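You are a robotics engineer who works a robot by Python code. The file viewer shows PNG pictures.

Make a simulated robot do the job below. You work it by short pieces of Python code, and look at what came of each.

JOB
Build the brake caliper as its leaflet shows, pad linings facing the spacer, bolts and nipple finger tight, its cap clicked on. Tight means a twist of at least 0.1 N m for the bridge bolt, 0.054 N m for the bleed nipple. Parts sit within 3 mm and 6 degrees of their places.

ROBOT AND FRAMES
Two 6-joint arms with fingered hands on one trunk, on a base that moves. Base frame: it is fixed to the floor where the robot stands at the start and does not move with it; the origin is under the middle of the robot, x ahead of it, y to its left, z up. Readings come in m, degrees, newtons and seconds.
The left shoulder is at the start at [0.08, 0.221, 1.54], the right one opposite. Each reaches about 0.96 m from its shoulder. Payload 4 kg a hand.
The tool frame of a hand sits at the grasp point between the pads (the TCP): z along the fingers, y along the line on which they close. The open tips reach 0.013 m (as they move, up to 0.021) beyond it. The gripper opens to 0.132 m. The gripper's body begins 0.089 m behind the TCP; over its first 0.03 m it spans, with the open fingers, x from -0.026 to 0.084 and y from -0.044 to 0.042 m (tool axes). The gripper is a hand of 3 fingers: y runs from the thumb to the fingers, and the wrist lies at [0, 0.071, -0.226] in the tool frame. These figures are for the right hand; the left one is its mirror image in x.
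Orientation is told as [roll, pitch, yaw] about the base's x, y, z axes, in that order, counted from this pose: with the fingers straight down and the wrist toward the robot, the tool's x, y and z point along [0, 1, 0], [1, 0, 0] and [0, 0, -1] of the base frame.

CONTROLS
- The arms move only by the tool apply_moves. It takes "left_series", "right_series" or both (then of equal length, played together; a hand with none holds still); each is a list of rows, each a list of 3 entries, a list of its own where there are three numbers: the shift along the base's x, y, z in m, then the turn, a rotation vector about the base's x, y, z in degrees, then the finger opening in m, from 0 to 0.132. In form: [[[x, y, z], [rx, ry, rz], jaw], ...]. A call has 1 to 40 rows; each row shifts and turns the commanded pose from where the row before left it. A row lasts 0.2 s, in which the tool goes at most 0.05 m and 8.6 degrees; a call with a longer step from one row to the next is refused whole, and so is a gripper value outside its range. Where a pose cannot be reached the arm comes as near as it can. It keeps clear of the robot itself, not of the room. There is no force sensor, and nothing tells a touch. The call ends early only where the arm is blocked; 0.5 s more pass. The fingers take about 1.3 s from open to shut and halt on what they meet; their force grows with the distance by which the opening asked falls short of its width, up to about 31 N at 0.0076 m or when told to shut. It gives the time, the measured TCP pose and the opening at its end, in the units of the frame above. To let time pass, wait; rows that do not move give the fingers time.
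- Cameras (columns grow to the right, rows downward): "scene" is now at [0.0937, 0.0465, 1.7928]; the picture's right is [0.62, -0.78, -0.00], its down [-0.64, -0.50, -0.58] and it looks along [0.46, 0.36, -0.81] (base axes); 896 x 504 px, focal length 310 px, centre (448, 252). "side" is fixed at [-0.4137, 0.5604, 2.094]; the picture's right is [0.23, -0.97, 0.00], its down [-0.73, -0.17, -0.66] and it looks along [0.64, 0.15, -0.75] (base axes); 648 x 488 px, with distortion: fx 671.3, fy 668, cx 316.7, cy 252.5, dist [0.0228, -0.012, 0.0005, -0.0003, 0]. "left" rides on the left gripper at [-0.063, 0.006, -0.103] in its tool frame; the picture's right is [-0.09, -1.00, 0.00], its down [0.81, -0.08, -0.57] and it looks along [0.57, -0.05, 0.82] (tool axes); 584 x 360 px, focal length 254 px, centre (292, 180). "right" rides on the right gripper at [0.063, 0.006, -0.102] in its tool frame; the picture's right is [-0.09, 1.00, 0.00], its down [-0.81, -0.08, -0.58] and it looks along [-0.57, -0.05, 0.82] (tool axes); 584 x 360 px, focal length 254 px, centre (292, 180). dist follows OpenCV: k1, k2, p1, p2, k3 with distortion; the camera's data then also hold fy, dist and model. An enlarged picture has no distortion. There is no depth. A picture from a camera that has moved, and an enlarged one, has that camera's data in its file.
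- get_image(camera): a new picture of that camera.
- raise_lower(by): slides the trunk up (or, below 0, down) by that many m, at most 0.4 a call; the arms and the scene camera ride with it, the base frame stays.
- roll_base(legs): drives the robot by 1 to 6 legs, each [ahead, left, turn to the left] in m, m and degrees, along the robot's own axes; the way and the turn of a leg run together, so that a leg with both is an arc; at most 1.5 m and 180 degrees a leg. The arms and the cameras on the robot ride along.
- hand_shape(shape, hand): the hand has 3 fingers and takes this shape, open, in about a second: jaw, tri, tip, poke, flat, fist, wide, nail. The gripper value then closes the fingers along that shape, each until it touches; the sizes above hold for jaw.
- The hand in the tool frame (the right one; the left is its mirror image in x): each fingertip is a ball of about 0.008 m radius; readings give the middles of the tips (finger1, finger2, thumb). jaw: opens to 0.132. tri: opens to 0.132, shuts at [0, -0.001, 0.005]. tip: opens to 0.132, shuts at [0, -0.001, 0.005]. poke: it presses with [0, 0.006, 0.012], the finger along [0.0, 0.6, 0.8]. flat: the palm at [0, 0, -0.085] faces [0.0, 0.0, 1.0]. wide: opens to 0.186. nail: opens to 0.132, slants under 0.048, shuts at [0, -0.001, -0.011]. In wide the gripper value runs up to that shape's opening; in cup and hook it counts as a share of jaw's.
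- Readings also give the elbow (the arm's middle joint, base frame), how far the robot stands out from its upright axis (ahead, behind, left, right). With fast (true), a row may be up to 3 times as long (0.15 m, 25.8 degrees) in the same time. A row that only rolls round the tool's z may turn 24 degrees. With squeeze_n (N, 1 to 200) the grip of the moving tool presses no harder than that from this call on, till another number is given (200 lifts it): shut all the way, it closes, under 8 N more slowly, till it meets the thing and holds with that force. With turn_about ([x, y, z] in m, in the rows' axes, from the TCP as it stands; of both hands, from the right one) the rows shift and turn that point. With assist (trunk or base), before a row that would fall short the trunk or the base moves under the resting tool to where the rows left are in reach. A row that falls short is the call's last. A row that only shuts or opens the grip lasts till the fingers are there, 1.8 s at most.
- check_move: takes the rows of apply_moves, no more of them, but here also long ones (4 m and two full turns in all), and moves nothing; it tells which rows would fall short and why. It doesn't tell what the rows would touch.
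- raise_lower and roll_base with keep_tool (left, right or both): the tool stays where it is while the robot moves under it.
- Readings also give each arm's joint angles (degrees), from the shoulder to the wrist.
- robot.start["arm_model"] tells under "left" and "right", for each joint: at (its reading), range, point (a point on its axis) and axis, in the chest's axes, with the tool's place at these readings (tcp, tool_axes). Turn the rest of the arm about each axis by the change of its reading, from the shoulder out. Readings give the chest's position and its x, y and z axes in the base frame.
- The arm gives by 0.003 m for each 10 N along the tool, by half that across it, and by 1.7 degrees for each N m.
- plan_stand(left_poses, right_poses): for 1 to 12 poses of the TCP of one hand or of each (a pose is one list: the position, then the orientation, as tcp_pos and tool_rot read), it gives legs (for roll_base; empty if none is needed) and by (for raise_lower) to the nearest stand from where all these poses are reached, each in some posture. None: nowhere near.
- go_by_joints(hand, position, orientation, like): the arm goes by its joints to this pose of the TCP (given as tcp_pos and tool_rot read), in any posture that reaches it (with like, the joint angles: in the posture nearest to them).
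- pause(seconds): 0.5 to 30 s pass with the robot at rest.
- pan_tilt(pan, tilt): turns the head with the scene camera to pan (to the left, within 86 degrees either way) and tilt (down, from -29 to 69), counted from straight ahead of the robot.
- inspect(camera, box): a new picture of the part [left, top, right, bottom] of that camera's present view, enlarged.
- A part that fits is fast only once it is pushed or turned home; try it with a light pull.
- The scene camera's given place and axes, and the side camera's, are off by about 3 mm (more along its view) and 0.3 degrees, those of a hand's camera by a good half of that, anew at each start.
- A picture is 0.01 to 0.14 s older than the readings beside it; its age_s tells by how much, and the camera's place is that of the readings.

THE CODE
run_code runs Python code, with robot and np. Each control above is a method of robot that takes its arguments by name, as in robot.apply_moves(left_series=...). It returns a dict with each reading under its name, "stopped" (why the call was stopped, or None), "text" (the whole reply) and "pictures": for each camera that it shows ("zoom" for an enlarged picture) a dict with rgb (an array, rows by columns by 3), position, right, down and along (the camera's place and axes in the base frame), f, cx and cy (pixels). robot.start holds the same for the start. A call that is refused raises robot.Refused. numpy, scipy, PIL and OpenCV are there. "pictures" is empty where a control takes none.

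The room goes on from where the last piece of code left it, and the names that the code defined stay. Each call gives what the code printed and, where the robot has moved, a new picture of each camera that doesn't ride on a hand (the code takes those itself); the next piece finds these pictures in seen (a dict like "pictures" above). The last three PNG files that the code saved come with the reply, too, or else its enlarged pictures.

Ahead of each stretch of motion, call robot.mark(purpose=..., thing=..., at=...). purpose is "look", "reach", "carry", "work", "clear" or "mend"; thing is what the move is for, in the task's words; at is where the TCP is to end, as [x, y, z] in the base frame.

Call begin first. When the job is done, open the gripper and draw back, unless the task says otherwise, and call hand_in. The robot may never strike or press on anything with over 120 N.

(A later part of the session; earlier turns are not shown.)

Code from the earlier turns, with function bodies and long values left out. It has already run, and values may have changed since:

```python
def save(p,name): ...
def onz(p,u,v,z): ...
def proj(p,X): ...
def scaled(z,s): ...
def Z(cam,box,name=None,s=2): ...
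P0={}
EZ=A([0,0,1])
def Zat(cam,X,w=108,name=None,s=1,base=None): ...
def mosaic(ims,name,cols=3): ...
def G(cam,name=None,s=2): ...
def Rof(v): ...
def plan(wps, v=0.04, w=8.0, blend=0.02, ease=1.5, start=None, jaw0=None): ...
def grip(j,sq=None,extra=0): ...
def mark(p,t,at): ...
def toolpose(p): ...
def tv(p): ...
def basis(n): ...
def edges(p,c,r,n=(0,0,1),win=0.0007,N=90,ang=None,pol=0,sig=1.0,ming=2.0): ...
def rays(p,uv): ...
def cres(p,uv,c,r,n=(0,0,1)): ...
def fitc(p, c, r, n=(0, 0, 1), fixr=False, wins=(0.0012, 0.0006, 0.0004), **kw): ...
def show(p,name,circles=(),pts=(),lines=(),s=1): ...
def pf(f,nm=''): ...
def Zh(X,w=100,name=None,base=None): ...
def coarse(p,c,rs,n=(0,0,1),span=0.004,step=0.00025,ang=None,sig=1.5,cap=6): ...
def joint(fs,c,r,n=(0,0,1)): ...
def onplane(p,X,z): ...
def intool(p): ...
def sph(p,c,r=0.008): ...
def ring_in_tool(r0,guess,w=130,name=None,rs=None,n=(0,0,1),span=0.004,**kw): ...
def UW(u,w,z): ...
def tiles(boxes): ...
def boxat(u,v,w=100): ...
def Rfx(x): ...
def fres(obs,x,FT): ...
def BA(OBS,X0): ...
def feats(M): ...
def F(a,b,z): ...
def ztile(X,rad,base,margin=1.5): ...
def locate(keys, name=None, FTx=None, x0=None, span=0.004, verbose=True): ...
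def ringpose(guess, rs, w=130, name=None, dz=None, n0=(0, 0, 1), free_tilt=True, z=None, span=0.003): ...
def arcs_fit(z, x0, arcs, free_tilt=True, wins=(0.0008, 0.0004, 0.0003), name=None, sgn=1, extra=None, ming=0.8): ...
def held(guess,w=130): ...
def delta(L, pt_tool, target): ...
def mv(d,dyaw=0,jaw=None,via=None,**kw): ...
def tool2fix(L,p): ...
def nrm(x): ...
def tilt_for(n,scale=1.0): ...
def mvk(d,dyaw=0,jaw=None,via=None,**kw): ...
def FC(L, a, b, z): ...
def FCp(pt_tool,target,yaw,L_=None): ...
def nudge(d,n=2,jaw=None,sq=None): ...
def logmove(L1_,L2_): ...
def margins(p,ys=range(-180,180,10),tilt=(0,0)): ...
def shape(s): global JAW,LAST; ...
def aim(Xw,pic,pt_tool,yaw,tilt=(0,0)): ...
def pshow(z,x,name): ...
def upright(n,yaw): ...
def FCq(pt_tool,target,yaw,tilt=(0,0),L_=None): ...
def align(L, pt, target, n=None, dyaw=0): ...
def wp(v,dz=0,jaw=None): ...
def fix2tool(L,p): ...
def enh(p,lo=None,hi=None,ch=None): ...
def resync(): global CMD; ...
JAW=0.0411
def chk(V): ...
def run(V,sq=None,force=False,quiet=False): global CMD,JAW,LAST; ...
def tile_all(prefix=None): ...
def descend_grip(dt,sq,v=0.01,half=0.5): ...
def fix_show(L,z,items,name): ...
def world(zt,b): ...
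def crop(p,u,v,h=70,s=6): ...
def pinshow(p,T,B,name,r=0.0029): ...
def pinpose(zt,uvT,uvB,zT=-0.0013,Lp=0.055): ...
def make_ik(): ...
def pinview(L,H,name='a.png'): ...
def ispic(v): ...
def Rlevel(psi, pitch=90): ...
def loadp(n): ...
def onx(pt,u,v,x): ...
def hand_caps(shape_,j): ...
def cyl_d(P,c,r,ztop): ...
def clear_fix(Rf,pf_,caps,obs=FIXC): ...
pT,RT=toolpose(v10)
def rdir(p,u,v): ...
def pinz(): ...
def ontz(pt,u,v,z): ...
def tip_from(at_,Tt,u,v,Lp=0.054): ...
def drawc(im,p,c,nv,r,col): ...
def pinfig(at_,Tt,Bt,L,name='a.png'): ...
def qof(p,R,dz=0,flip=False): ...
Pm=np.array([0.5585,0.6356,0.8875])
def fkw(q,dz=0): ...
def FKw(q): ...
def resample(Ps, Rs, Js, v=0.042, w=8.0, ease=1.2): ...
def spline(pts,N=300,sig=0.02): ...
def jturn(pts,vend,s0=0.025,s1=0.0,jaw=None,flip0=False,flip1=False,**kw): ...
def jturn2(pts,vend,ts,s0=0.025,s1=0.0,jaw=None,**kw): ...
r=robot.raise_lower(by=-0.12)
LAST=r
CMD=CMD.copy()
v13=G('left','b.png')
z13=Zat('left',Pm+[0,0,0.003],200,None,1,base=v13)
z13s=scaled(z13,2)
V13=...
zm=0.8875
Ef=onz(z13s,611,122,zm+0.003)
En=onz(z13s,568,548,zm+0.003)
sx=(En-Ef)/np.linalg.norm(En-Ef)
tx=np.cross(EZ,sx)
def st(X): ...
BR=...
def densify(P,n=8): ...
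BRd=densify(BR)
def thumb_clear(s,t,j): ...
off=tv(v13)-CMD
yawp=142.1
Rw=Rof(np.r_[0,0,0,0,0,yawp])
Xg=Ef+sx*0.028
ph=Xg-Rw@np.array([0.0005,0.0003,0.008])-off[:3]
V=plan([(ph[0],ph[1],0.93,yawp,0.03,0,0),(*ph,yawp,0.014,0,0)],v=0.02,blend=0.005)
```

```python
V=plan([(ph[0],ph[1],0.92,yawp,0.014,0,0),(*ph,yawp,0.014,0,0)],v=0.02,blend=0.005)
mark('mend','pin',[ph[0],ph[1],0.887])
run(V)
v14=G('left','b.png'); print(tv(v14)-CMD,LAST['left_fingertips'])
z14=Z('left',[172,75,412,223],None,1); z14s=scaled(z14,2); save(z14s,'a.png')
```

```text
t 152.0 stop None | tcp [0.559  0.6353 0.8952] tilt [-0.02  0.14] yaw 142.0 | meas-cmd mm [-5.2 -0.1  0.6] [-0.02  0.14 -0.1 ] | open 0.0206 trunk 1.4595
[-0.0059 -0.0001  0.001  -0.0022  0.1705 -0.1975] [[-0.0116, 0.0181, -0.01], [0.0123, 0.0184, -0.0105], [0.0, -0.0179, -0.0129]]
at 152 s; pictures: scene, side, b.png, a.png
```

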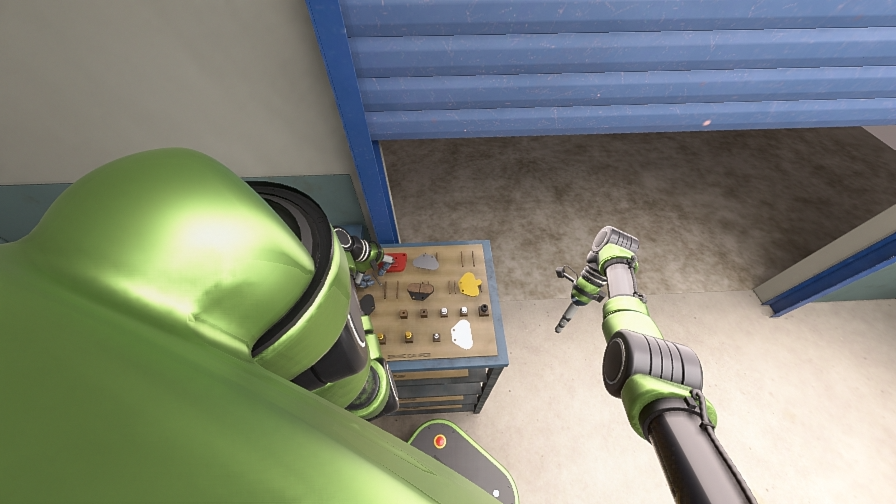

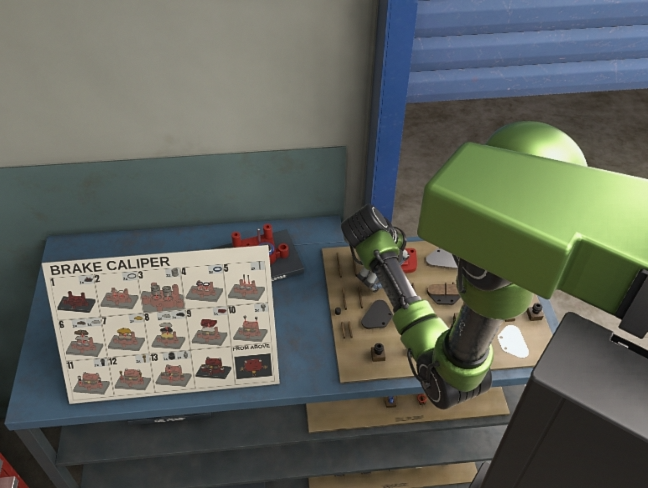

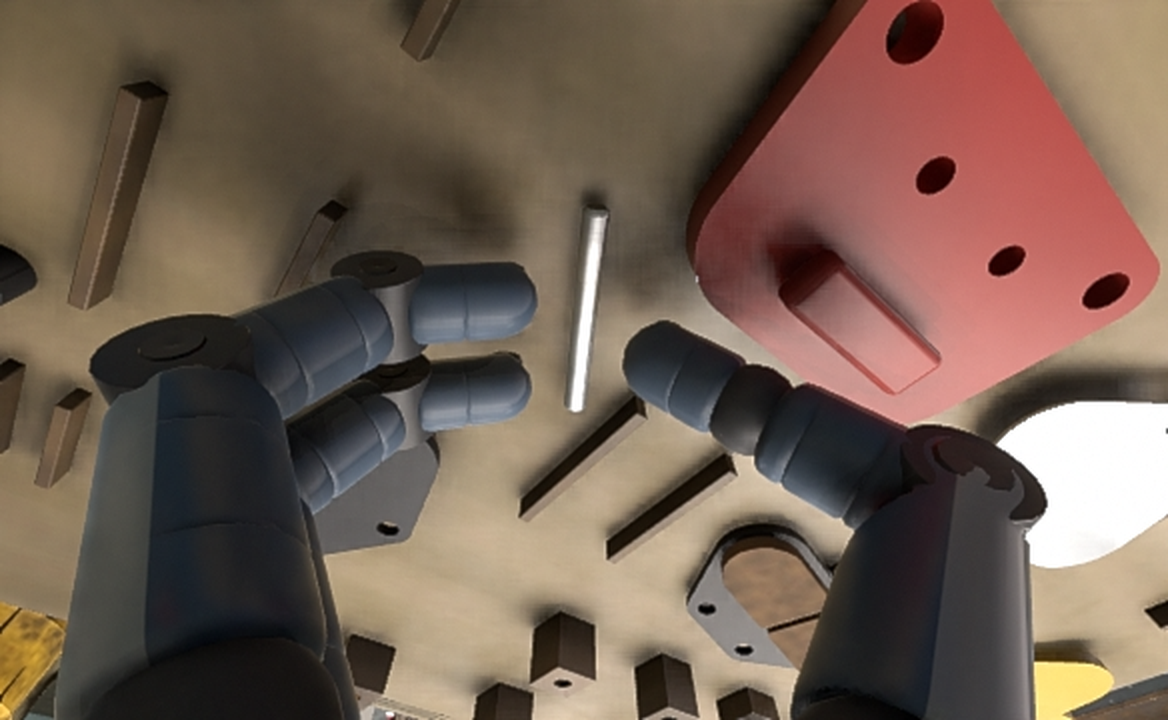

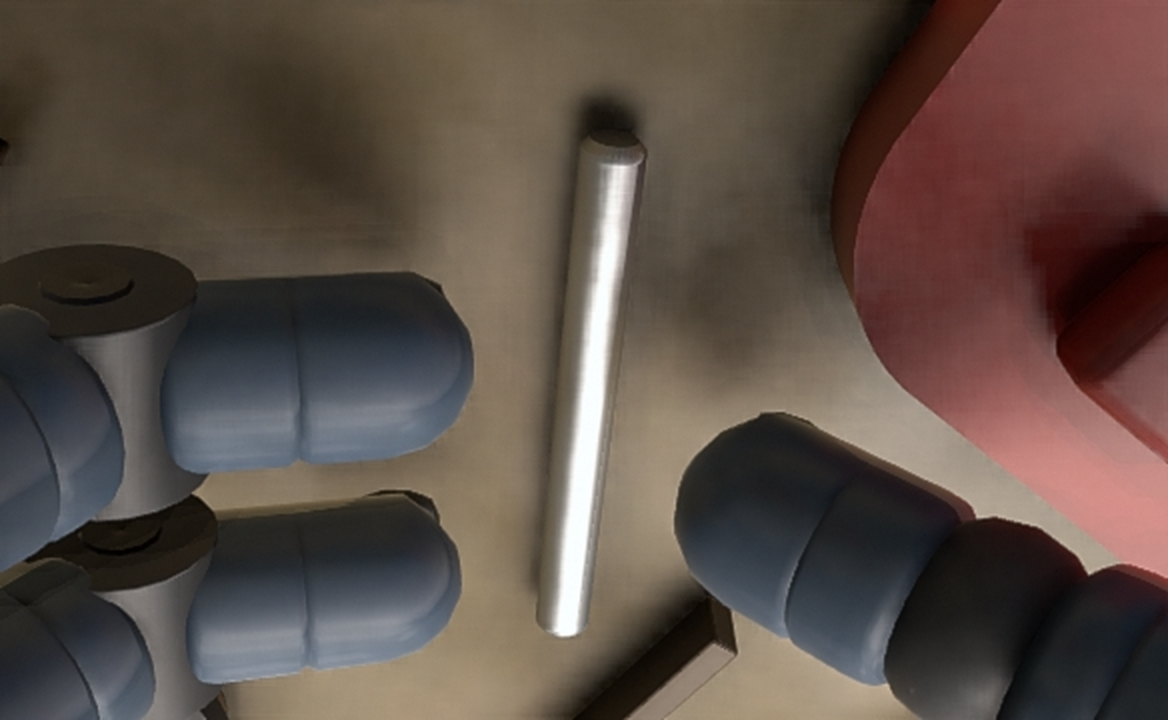

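```python
r=robot.get_image(camera='left'); print(r['left_opening'],r['left_fingertips'],r['time'])
v14=r['pictures']['left']
z14=Z('left',[172,75,412,223],None,1); z14s=scaled(z14,2); save(z14s,'a.png')
pT,RT=toolpose(v14)
Ef=onz(z14s,613,139,zm+0.003); En=onz(z14s,562,622,zm+0.003)
print(Ef,En,np.linalg.norm(Ef-En)); print(RT.T@(Ef-pT)*1000,RT.T@(En-pT)*1000)
```

```text
Traceback (most recent call last):
  File "code139", line 1, in <module>
    r=robot.get_image(camera='left'); print(r['left_opening'],r['left_fingertips'],r['time'])
                                            ~^^^^^^^^^^^^^^^^
KeyError: 'left_opening'
at 152 s; pictures: none, as the robot has not moved
```

```python
v14=G('left')
z14=Z('left',[172,75,412,223],None,1); z14s=scaled(z14,2); save(z14s,'a.png')
pT,RT=toolpose(v14)
Ef=onz(z14s,613,139,zm+0.003); En=onz(z14s,562,622,zm+0.003)
print(Ef,En,np.linalg.norm(Ef-En)); print(RT.T@(Ef-pT)*1000,RT.T@(En-pT)*1000)
print(r['text'][:300])
```

```text
[0.5752 0.6571 0.8905] [0.5409 0.6131 0.8905] 0.05577243019812269
[-27.65     0.05     4.9494] [28.1222 -0.074   5.0474]
taken
at 152 s; pictures: a.png
```

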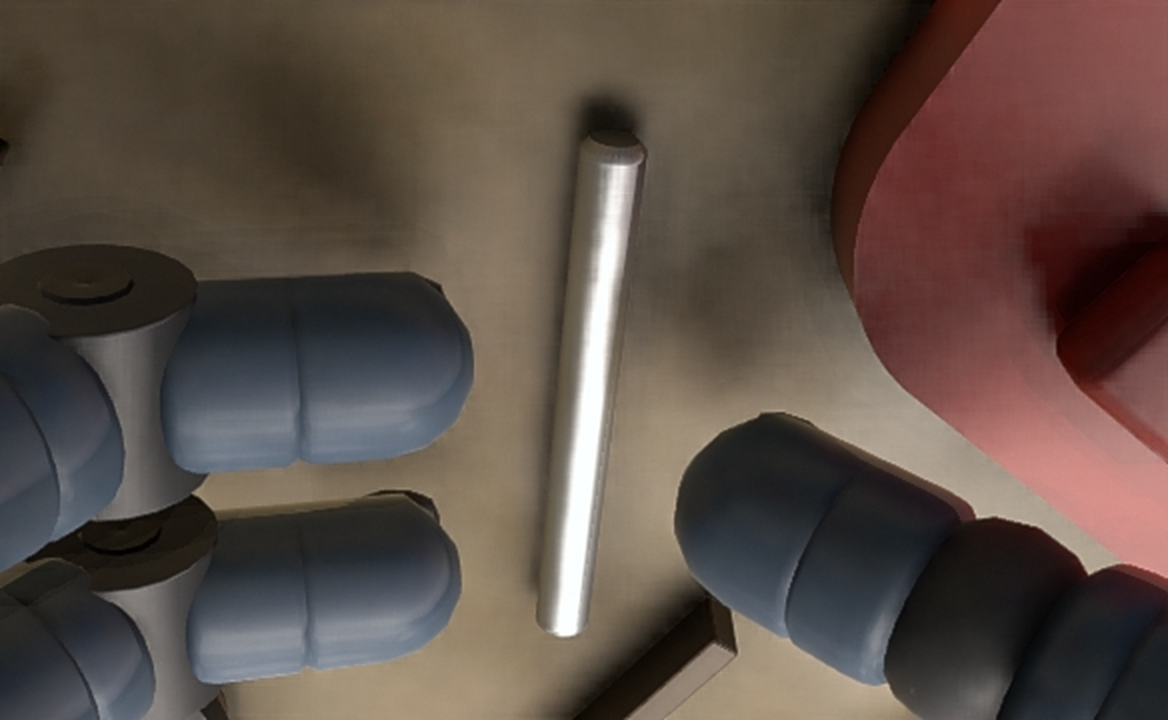

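```python
yv=RT[:,1]*[1,1,0]; xv=RT[:,0]*[1,1,0]
c0=CMD[:3].copy()
V=plan([np.r_[c0+[0,0,-0.0078]+0.002*yv,CMD[5],JAW,0,0],np.r_[c0+[0,0,-0.0078]+0.016*yv,CMD[5],JAW,0,0]],v=0.004,blend=0.002)
print(len(V)); run(V,sq=5)
print(LAST['left_fingertips'])
v15=G('left'); z15=Z('left',[172,75,412,223],None,1); z15s=scaled(z15,2); save(z15s,'a.png'); print(tv(v15)-CMD)
```

```text
7
t 154.1 stop None | tcp [0.5487 0.6475 0.8883] tilt [-0.08  0.06] yaw 142.0 | meas-cmd mm [-2.9  2.2  1.5] [-0.08  0.06 -0.1 ] | open 0.0158 trunk 1.4595
[[-0.0114, 0.0146, -0.0106], [0.0118, 0.0159, -0.0108], [0.0006, -0.0163, -0.0119]]
[-0.0047  0.0002  0.0006  0.0054  0.1548 -0.1175]
at 154 s; pictures: scene, side, a.png
```

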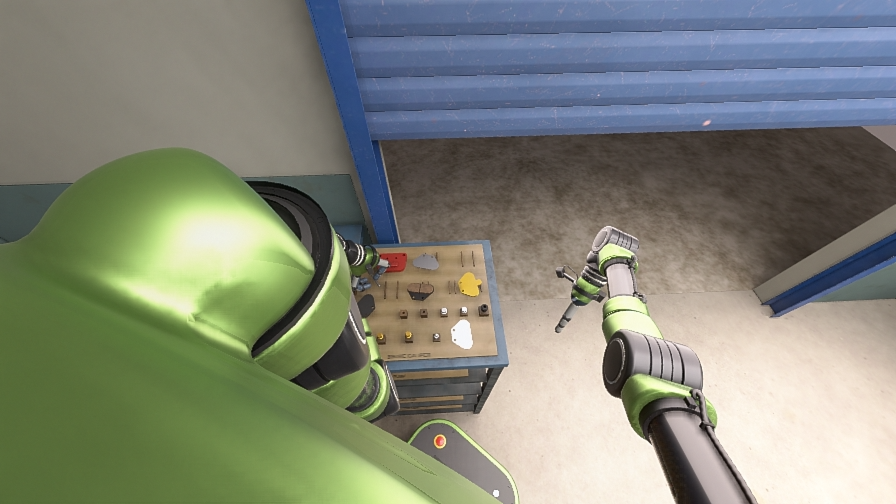

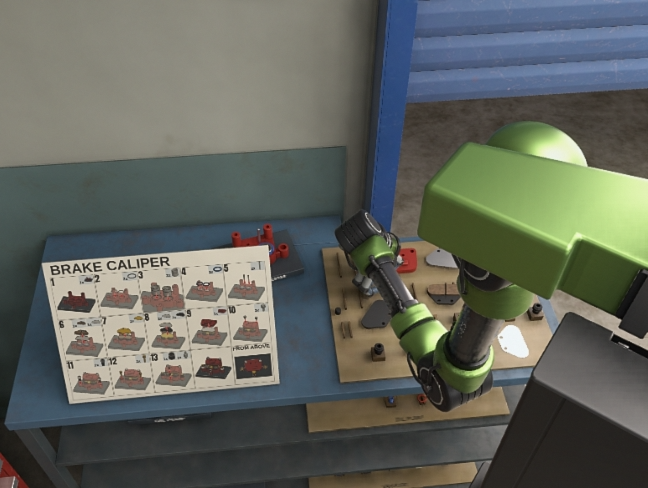

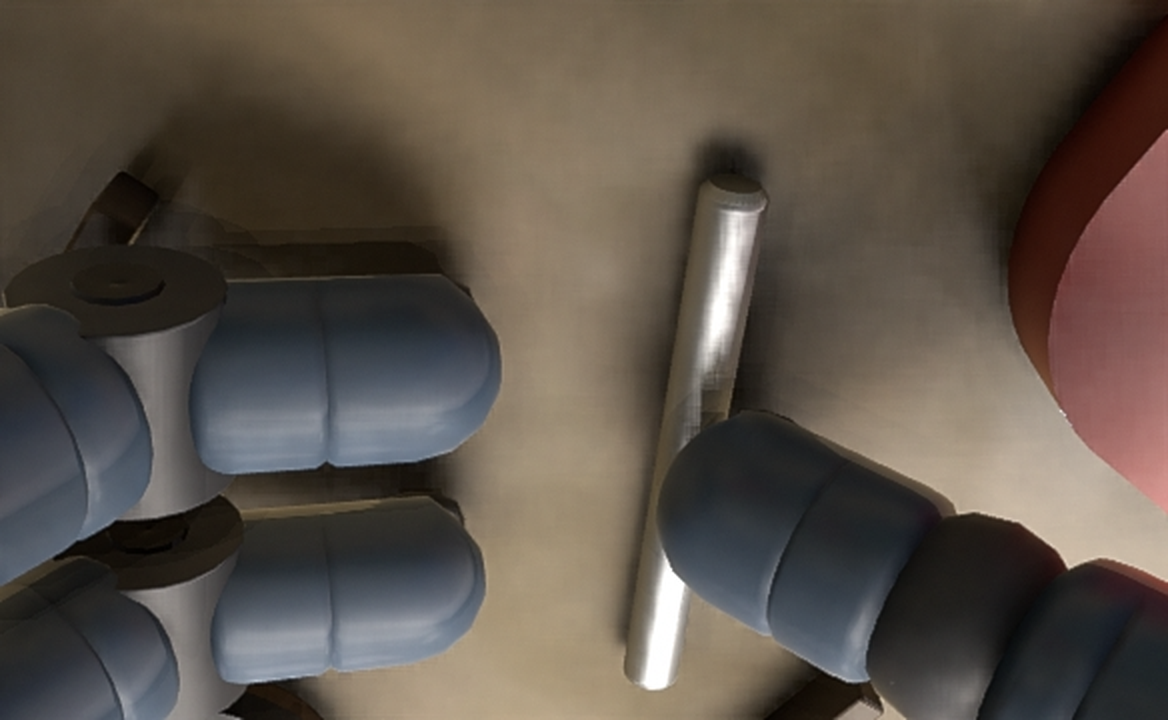

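```python
pT,RT=toolpose(v15)
Ef2=onz(z15s,734,186,zm+0.003); En2=onz(z15s,651,674,zm+0.003)
print(Ef2,En2,np.linalg.norm(Ef2-En2)); print(RT.T@(Ef2-pT)*1000,RT.T@(En2-pT)*1000)
Ef=np.array([0.5752,0.6571,0.8905]); print(st(Ef2),st(En2),'tcp',st(pT))
print('bridge',st(onz(z15s,1050,290,zm+0.012)),st(onz(z15s,1008,275,zm)))
zz=Z('left',[230,110,350,184],None,1); save({**scaled(zz,2),'rgb':np.clip((scaled(zz,2)['rgb']/255.)**0.6*255,0,255).astype('uint8')},'a.png')
```

```text
[0.5715 0.6608 0.8905] [0.5375 0.6175 0.8905] 0.05505059568821466
[-27.3298  -9.9302  -3.1774] [27.7207 -9.8433 -3.0897]
[-0.7 -5.2] [54.4 -5.4] tcp [ 26.6 -15.2]
bridge [ 2.2 19.8] [ 6.3 21. ]
at 154 s; pictures: a.png
```

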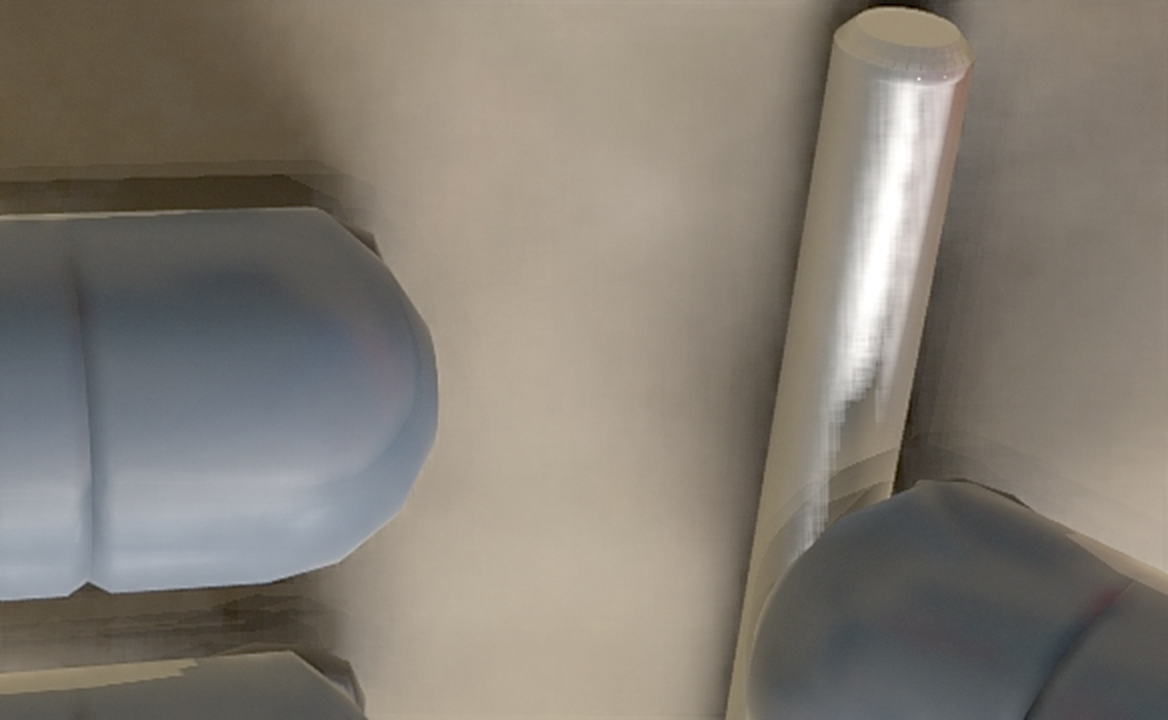

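```python
c0=CMD[:3].copy()
V=plan([np.r_[c0-0.0035*yv,CMD[5],JAW,0,0],np.r_[c0-0.0035*yv-0.0118*xv,CMD[5],JAW,0,0],np.r_[c0-0.0035*yv-0.0118*xv-[0,0,0.0018],CMD[5],JAW,0,0]],v=0.005,blend=0.002)
print(len(V)); run(V)
print(LAST['left_fingertips'])
v16=G('left'); z16=Z('left',[172,75,412,223],None,1); z16s=scaled(z16,2); save(z16s,'a.png'); print(tv(v16)-CMD)
```

```text
5
t 155.7 stop None | tcp [0.5576 0.6534 0.8866] tilt [-0.02  0.14] yaw 142.0 | meas-cmd mm [-4.   1.   1.6] [-0.02  0.14 -0.1 ] | open 0.015 trunk 1.4595
[[-0.0114, 0.0146, -0.0106], [0.0118, 0.0159, -0.0108], [0.0006, -0.0163, -0.0119]]
[-0.0029  0.001   0.0012 -0.0168 -0.0072 -0.0744]
at 156 s; pictures: scene, side, a.png
```

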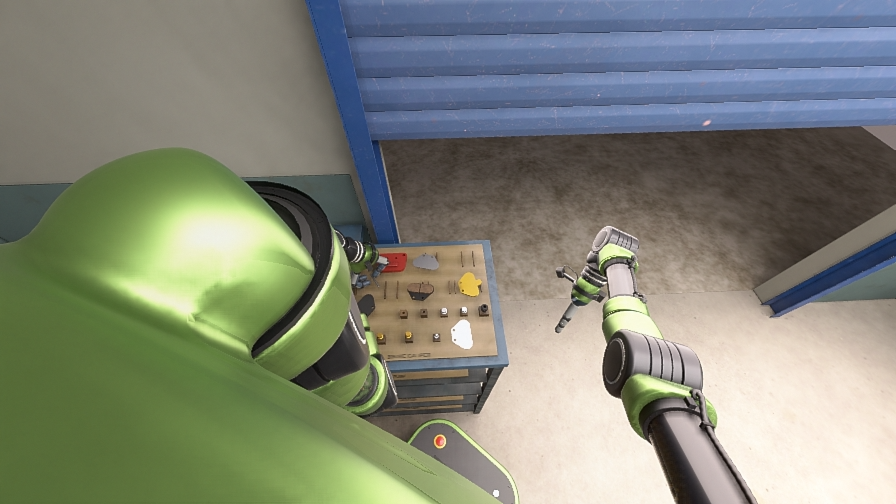

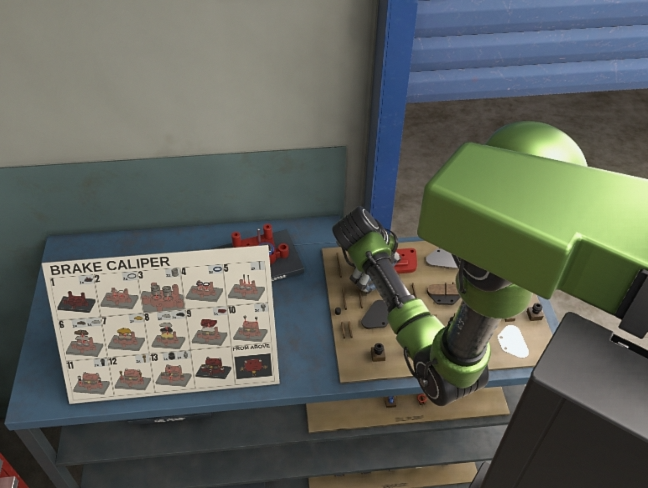

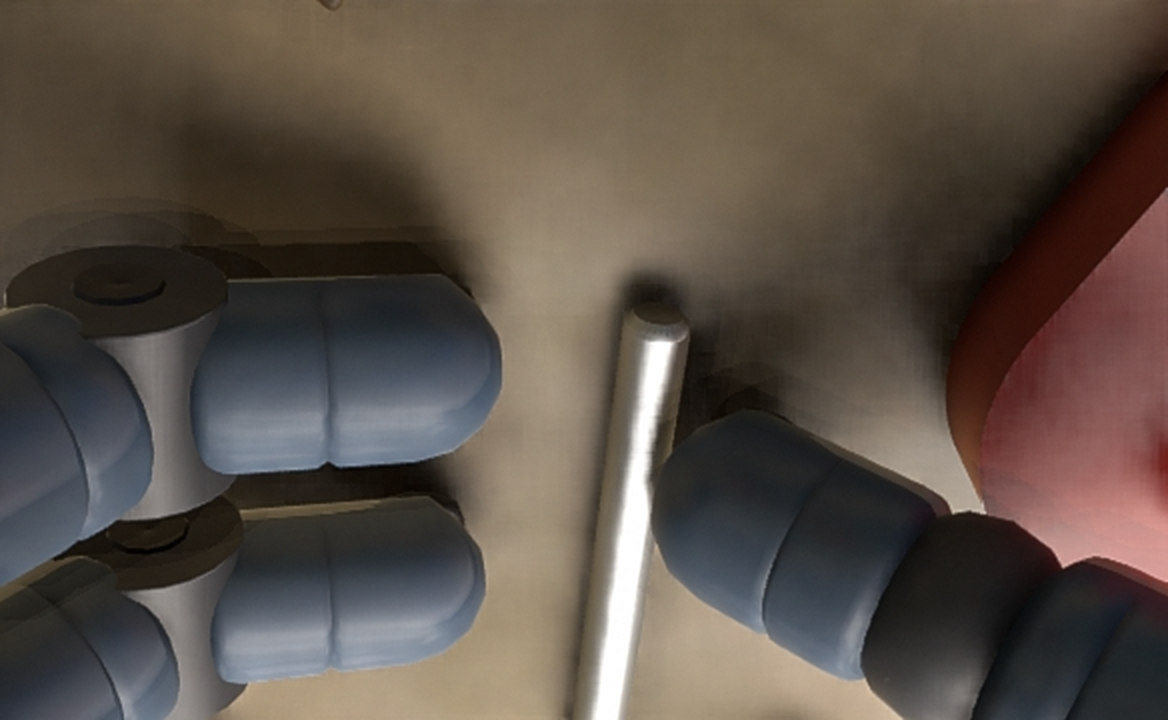

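```python
pT,RT=toolpose(v16)
E3=onz(z16s,659,313,zm+0.003); print(RT.T@(E3-pT)*1000, st(E3), 'bridge',st(onz(z16s,982,440,zm+0.012)),st(onz(z16s,946,395,zm)))
e_t=RT.T@(E3-pT)*1000
assert -18<e_t[0]<-13.5
grip(0.0,sq=5)
print(LAST['left_fingertips'],LAST['left_opening'])
z17=Z('left',[172,75,412,223],None,1); z17s=scaled(z17,2); save({**z17s,'rgb':np.clip((z17s['rgb']/255.)**0.7*255,0,255).astype('uint8')},'a.png')
```

```text
[-15.8178  -5.0819  -4.3896] [-2.7 -5.7] bridge [ 2.3 22.2] [ 4.7 22.7]
t 156.5 stop None | tcp [0.5578 0.6534 0.8868] tilt [0. 0.] yaw 142.0 | meas-cmd mm [-3.8  1.   1.8] [ 0.   0.  -0.1] | open 0.0 trunk 1.4596
[[-0.0118, 0.0077, -0.0107], [0.0122, 0.0076, -0.011], [0.0002, -0.0091, -0.0115]] 0.0
at 157 s; pictures: scene, side, a.png
```

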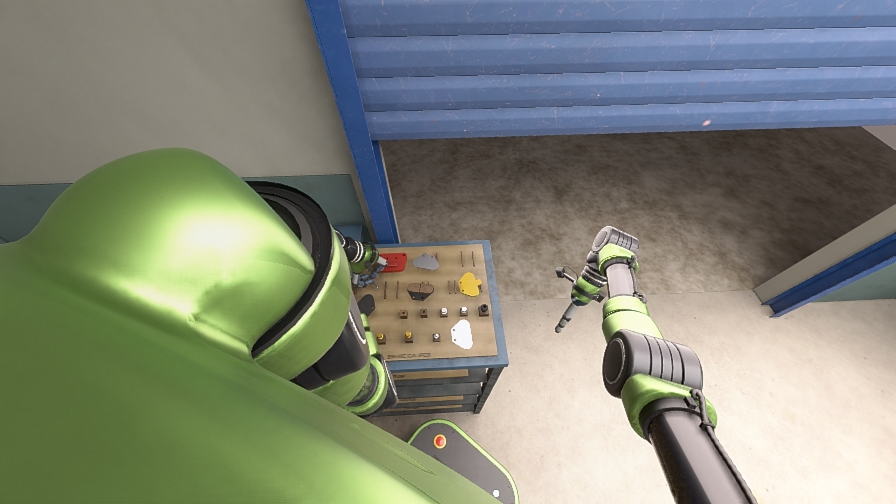

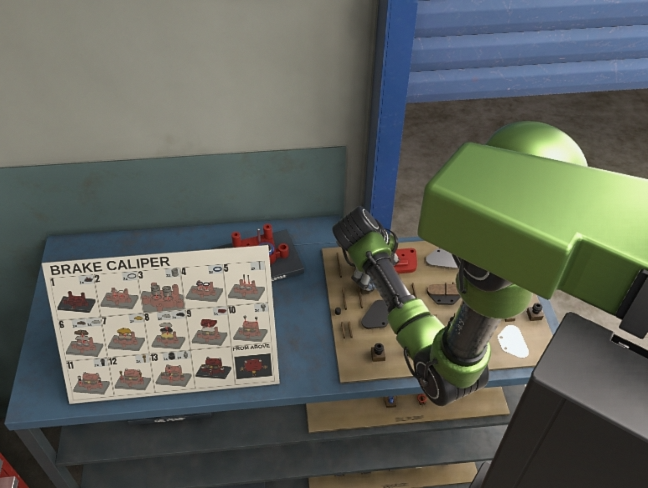

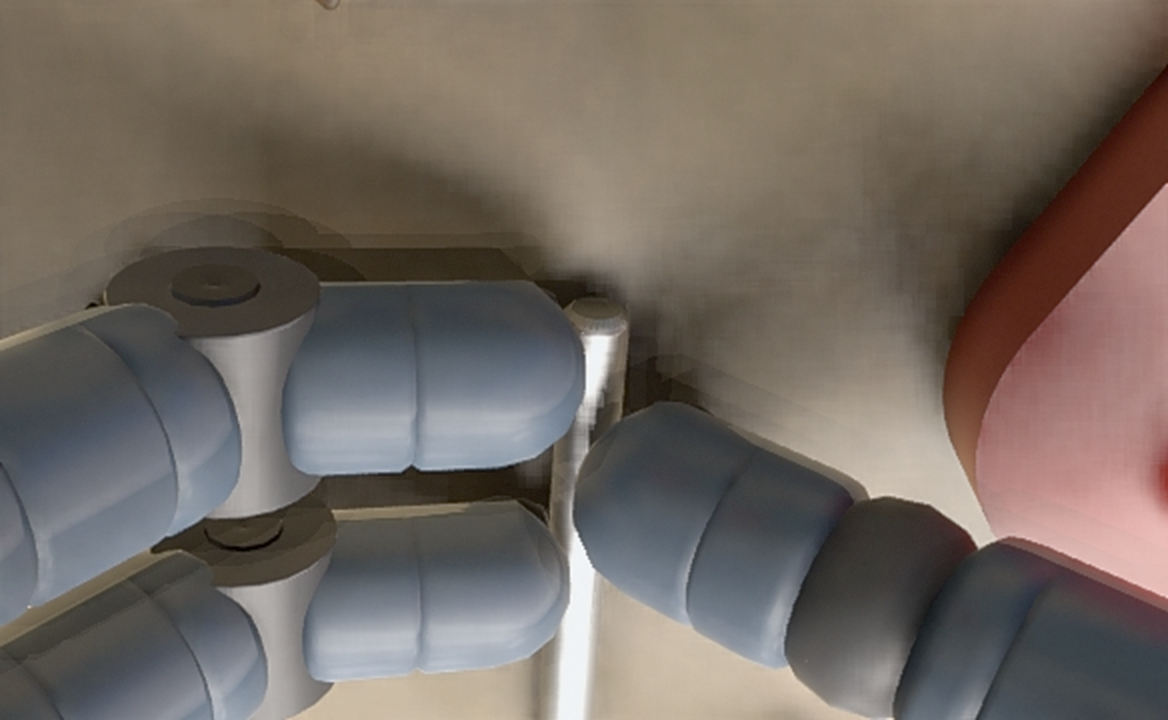

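```python
nudge([0,0,0.032],n=4)
print(LAST['left_fingertips'],LAST['left_opening'])
def gam(p,g=0.7): return {**p,'rgb':np.clip((p['rgb']/255.)**g*255,0,255).astype('uint8')}
z18=Z('left',[182,120,402,256],None,1); z18s=scaled(z18,2); save(gam(z18s),'a.png')
```

```text
t 158.0 stop None | tcp [0.5584 0.6543 0.9177] tilt [-0.02  0.14] yaw 142.0 | meas-cmd mm [-3.2  1.9  0.7] [-0.02  0.14 -0.1 ] | open 0.0 trunk 1.4595
[[-0.0117, 0.0044, -0.0119], [0.0119, 0.0037, -0.0111], [-0.0003, -0.0046, -0.013]] 0.0
at 158 s; pictures: scene, side, a.png
```

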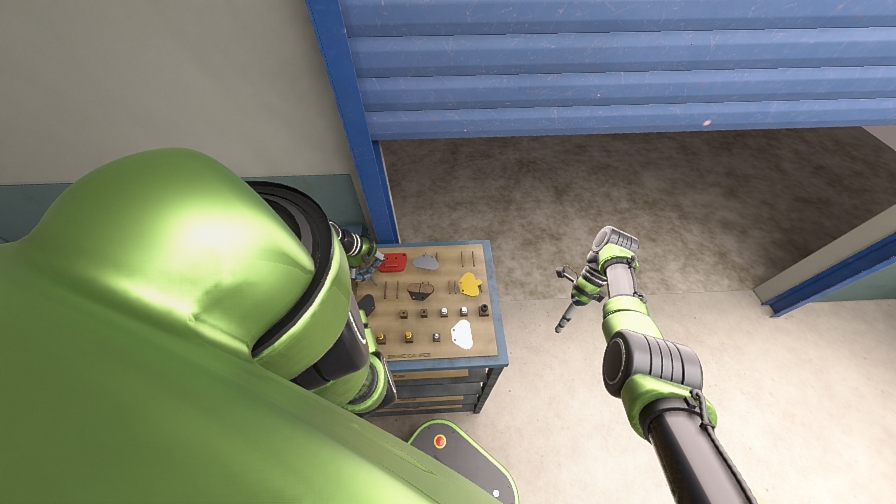

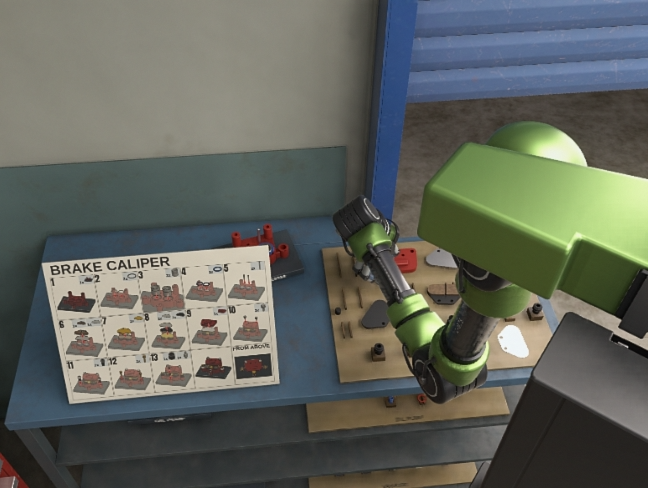

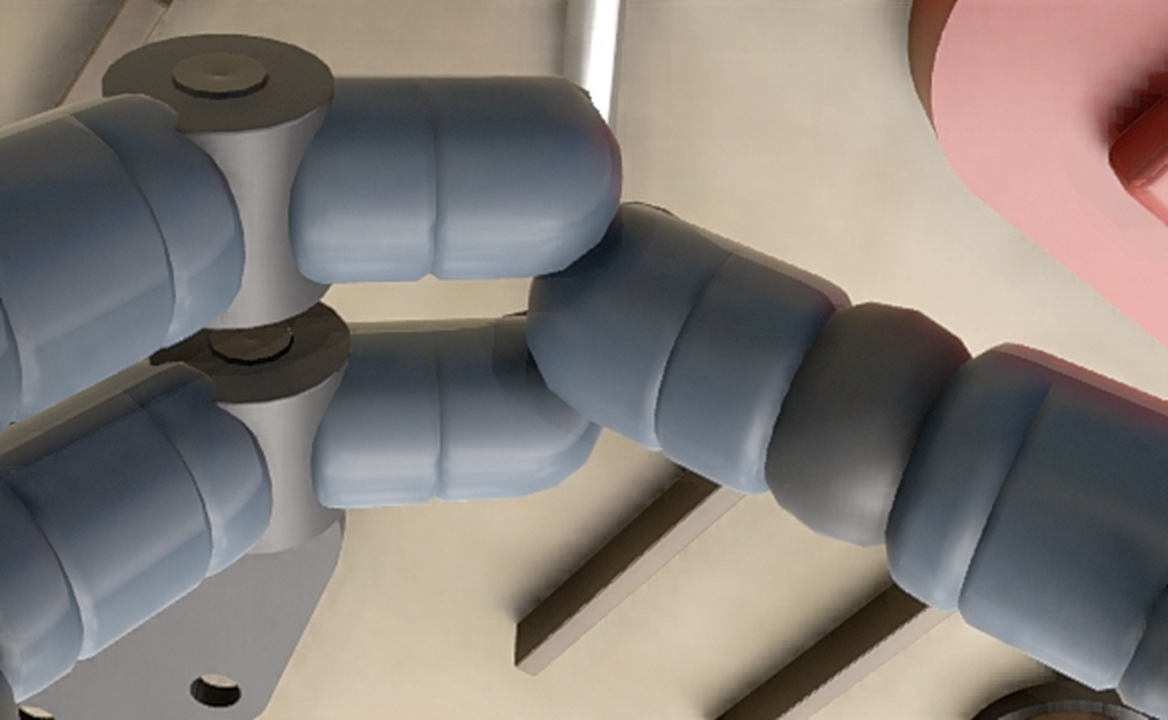

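```python
v19=G('left','b.png'); z19=Z('left',[182,50,402,186],None,1); z19s=scaled(z19,2); save(gam(z19s),'a.png')
```

```text
at 158 s; pictures: b.png, a.png
```

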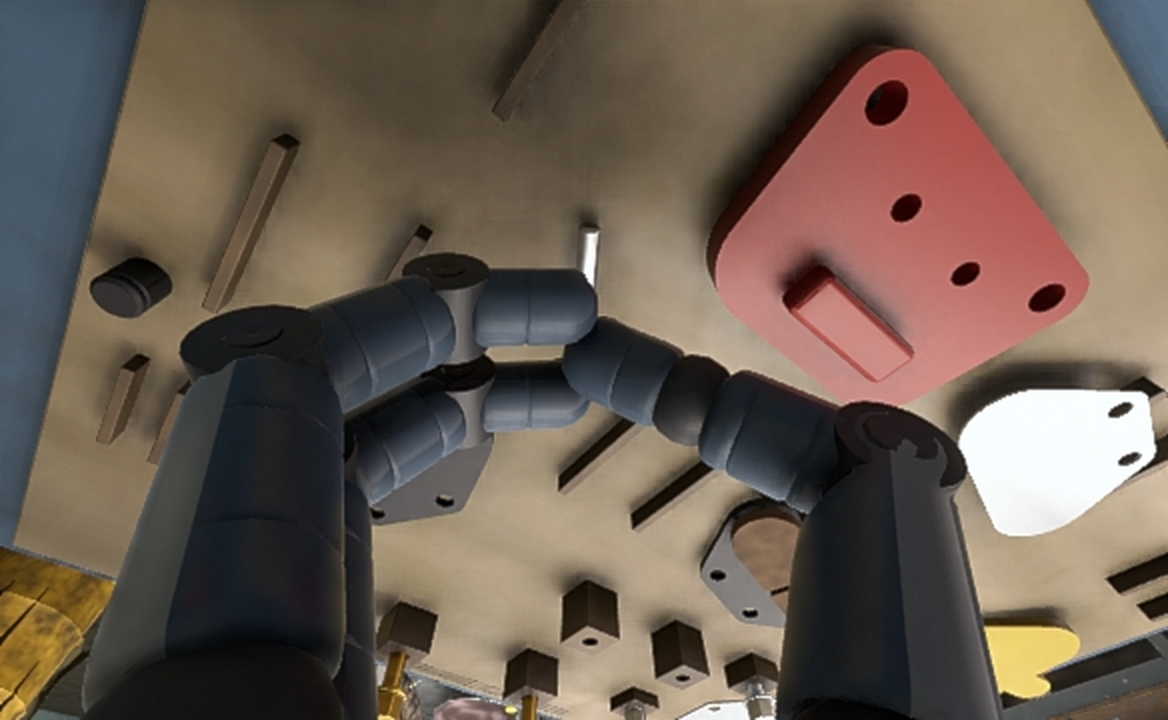

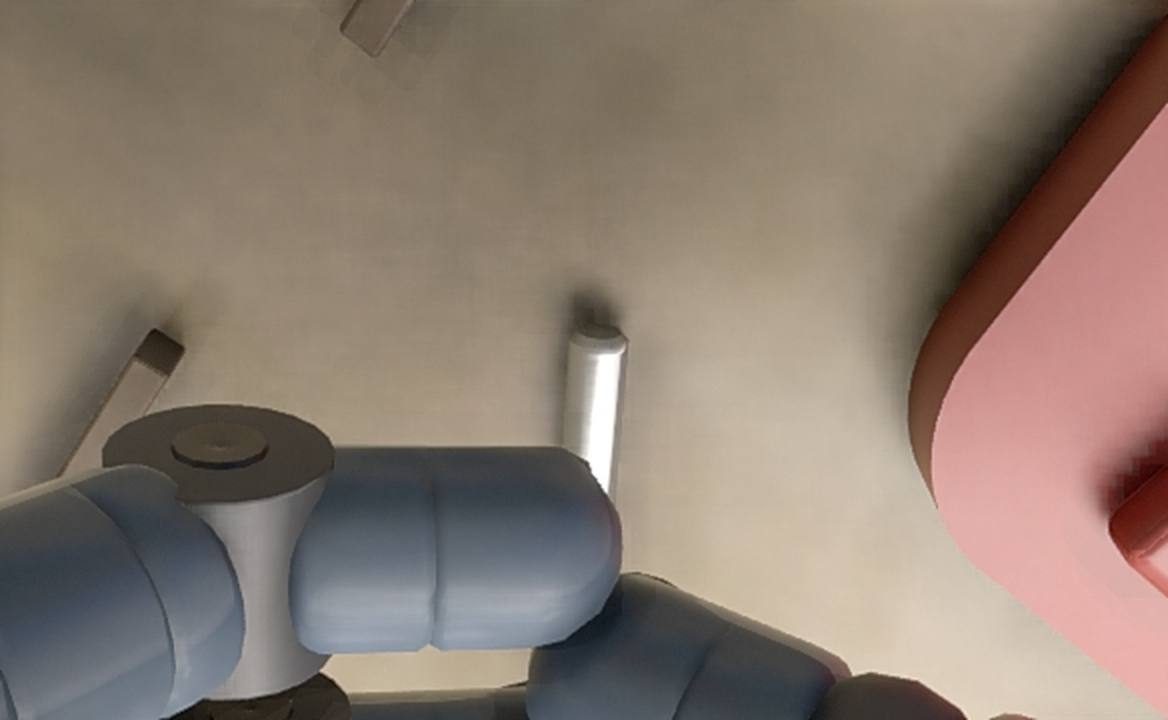

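```python
def blob(p,u,v,w=9):
    g=p['rgb'][:,:,0].astype(float); u0,v0=int(round(u)),int(round(v))
    for it in range(2):
        sub=g[max(v0-w,0):v0+w+1,u0-w:u0+w+1]; bg=np.percentile(sub,85); fg=np.percentile(sub,5)
        m=np.clip((bg*0.85-sub)/(bg*0.85-bg*0.6),0,1)
        yy,xx=np.mgrid[max(v0-w,0):v0+w+1,u0-w:u0+w+1]; u,v=(m*xx).sum()/m.sum(),(m*yy).sum()/m.sum(); u0,v0=int(round(u)),int(round(v))
    return u,v
hb=[onz(v14,u/2,v/2,zm+0.012) for u,v in ((936,175),(1006,260),(1106,290))]
for nm,p,cz in (('v13',v13,0.98),('v14',v14,0.8946),('v15',v15,0.8868),('v16',v16,0.885),('v19',v19,0.917)):
    uv=[blob(p,*proj(p,h),w=15 if nm!='v13' else 9) for h in hb]
    X=[onz(p,u,v,zm+0.012) for u,v in uv]
    d01=np.linalg.norm(X[0]-X[1]); d02=np.linalg.norm(X[0]-X[2]); hcam=p['position'][2]-(zm+0.012)
    print(nm,np.round(uv,1).tolist(),round(d01*1000,2),round(d02*1000,2),'tcp z',round(toolpose(p)[0][2],4),'cmd',cz,'h by 28:',round(hcam*0.028/d01*1000,2),'by 52.95:',round(hcam*0.05295/d02*1000,2),'-cmd',round((hcam*0.05295/d02-cz)*1000,2))
```

```text
v13 [[397.7, 47.7], [423.1, 75.8], [455.3, 86.3]] 27.7 52.39 tcp z 0.9809 cmd 0.98 h by 28: 186.42 by 52.95: 186.39 -cmd -793.61
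v14 [[467.3, 87.4], [502.9, 130.1], [552.4, 145.3]] 27.81 52.51 tcp z 0.8955 cmd 0.8946 h by 28: 99.59 by 52.95: 99.73 -cmd -794.87
Traceback (most recent call last):
  File "code147", line 10, in <module>
    uv=[blob(p,*proj(p,h),w=15 if nm!='v13' else 9) for h in hb]
        ~~~~^^^^^^^^^^^^^^^^^^^^^^^^^^^^^^^^^^^^^^^
  File "code147", line 4, in blob
    sub=g[max(v0-w,0):v0+w+1,u0-w:u0+w+1]; bg=np.percentile(sub,85); fg=np.percentile(sub,5)
                                              ~~~~~~~~~~~~~^^^^^^^^
IndexError: index -1 is out of bounds for axis 0 with size 0
at 158 s; pictures: none, as the robot has not moved
```

```python
for nm,p,cz in (('v13',v13,0.98),('v14',v14,0.8946),('v15',v15,0.8868),('v16',v16,0.885),('v19',v19,0.917)):
    uv=[blob(p,*proj(p,h),w=18 if nm!='v13' else 9) for h in hb[:2]]
    X=[onz(p,u,v,zm+0.012) for u,v in uv]
    d01=np.linalg.norm(X[0]-X[1]); hcam=p['position'][2]-(zm+0.012); h=hcam*0.028/d01
    print(nm,np.round(uv,1).tolist(),round(d01*1000,2),'tcp z',round(toolpose(p)[0][2],4),'cmd',cz,'h',round(h*1000,2),'h-cmd',round((h-cz)*1000+795,2))
mosaic([scaled(gam(v15),1.5)['rgb'],scaled(gam(v16),1.5)['rgb']],'a.png',cols=2)
```

```text
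v13 [[397.7, 47.7], [423.1, 75.8]] 27.7 tcp z 0.9809 cmd 0.98 h 186.42 h-cmd 1.42
v14 [[467.3, 87.4], [502.9, 130.1]] 27.81 tcp z 0.8955 cmd 0.8946 h 99.59 h-cmd -0.01
v15 [[517.5, 98.6], [549.6, 142.0]] 27.4 tcp z 0.8874 cmd 0.8868 h 92.79 h-cmd 0.99
v16 [[495.5, 130.0], [528.4, 168.6]] 27.81 tcp z 0.8861 cmd 0.885 h 90.22 h-cmd 0.22
v19 [[452.6, 103.5], [482.3, 136.5]] 27.84 tcp z 0.9177 cmd 0.917 h 121.7 h-cmd -0.3
at 158 s; pictures: a.png
```

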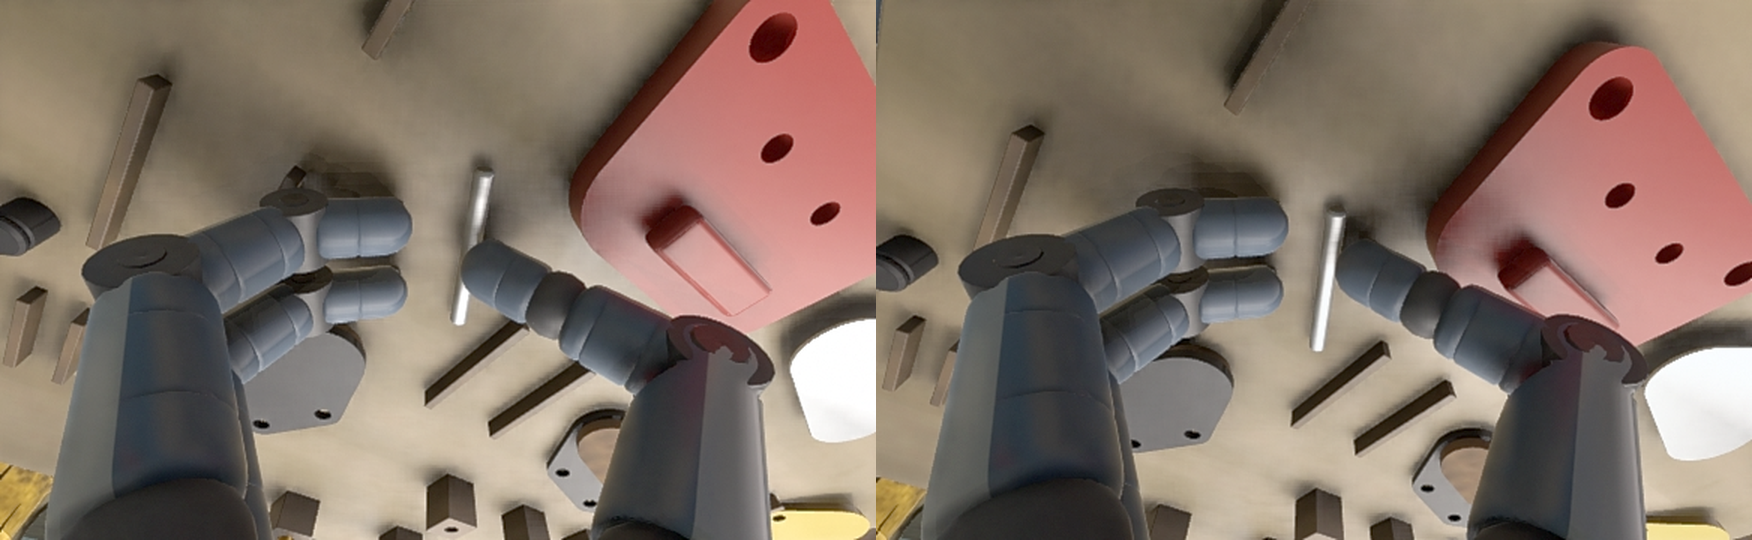

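```python
zzt=intool(scaled(zz,2))
for w_ in (0.002,0.003,0.004,0.005,0.006):
    print(w_,np.round(onx(zzt,375,235,-0.012-w_+0.0005),1),np.round(onx(zzt,350,660,0.012-w_+0.0005),1))
E4=onz(z19s,599,332,zm+0.003); print('pin far end',st(E4))
print('rail end',[st(onz(z19s,u,v,zm+0.008)).tolist() for u,v in ((137,358),(168,378),(100,410))],[st(onz(z19s,u,v,zm)).tolist() for u,v in ((155,329),(185,347))])
q=Z('left',[250,128,348,200],None,1); save(gam(scaled(q,2),0.5),'a.png')
```

```text
0.002 [-13.5  11.8   2.3] [10.5 12.2  2.3]
0.003 [-14.5  11.7   0.2] [ 9.5 12.1  0.9]
0.004 [-15.5  11.6  -1.9] [ 8.5 12.  -0.5]
0.005 [-16.5  11.5  -4.1] [ 7.5 11.9 -2. ]
0.006 [-17.5  11.4  -6.2] [ 6.5 11.8 -3.4]
pin far end [ -2.1 -12.6]
rail end [[2.8, -57.1], [4.5, -54.3], [8.5, -61.3]] [[2.9, -57.5], [4.5, -54.6]]
at 158 s; pictures: a.png
```

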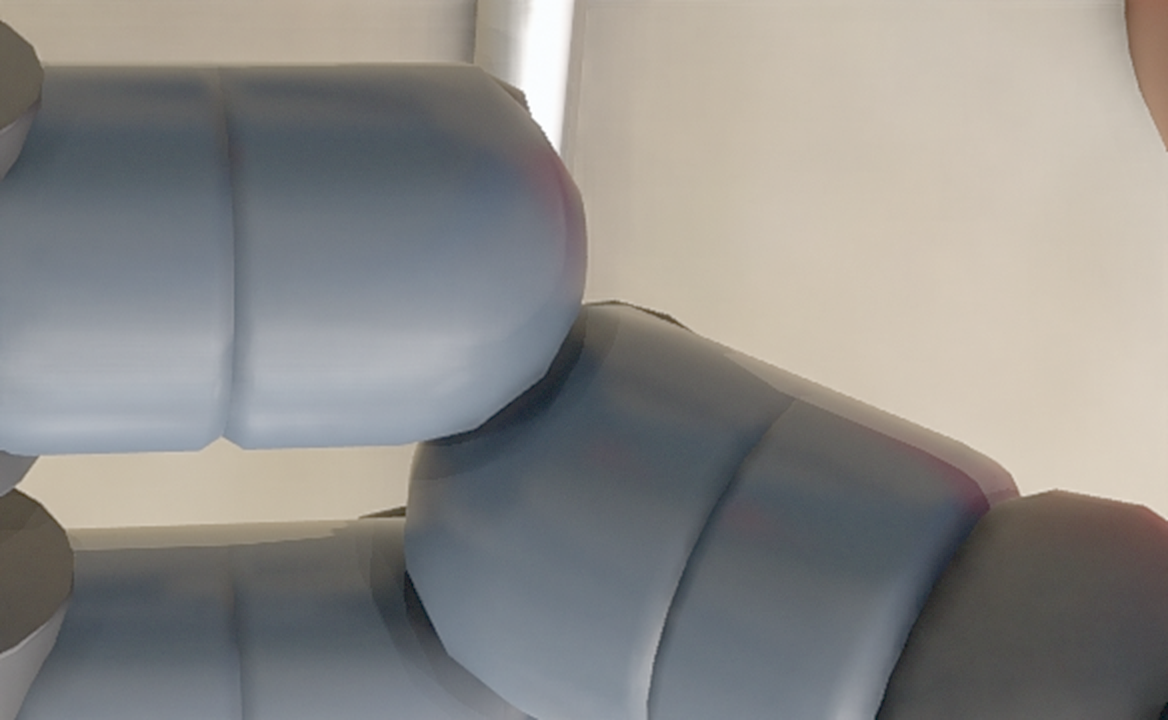

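```python
pT,RT=toolpose(v19); e4=RT.T@(E4-pT); print(e4*1000)
d=RT@np.array([e4[0]+0.0158,e4[1]-0.0015,0]); d[2]=0
c0=CMD[:3].copy()
V=plan([np.r_[c0+d+[0,0,-0.015],CMD[5],0.012,0,0],np.r_[c0[:2]+d[:2],0.8895,CMD[5],0.012,0,0],np.r_[c0[:2]+d[:2],0.8825,CMD[5],0.012,0,0]],v=0.007,blend=0.002)
print(len(V)); run(V,sq=8)
print(LAST['left_fingertips'])
def hcheck():
    p=G('left'); uv=[blob(p,*proj(p,h),w=18) for h in hb[:2]]
    X=[onz(p,u,v,zm+0.012) for u,v in uv]; d01=np.linalg.norm(X[0]-X[1]); h=(p['position'][2]-(zm+0.012))*0.028/d01
    print('h',round(h*1000,2),'h-cmd',round((h-CMD[2])*1000+795,2),'tv-cmd',np.round((tv(p)-CMD)*[1000,1000,1000,1,1,1],2)); return p
v20=hcheck(); z20=Z('left',[172,75,412,223],None,1); z20s=scaled(z20,2); save(gam(z20s),'a.png')
```

```text
[-15.3545  -0.0525  27.1221]
7
t 159.8 stop None | tcp [0.5597 0.6532 0.8854] tilt [0. 0.] yaw 142.0 | meas-cmd mm [-2.9  2.1  2.9] [ 0.   0.  -0.1] | open 0.012 trunk 1.4596
[[-0.0119, 0.0135, -0.0111], [0.0123, 0.0144, -0.0102], [-0.0003, -0.0148, -0.0129]]
h 90.24 h-cmd 2.74 tv-cmd [-4.1   0.64  2.92  0.06 -0.03 -0.13]
at 160 s; pictures: scene, side, a.png
```

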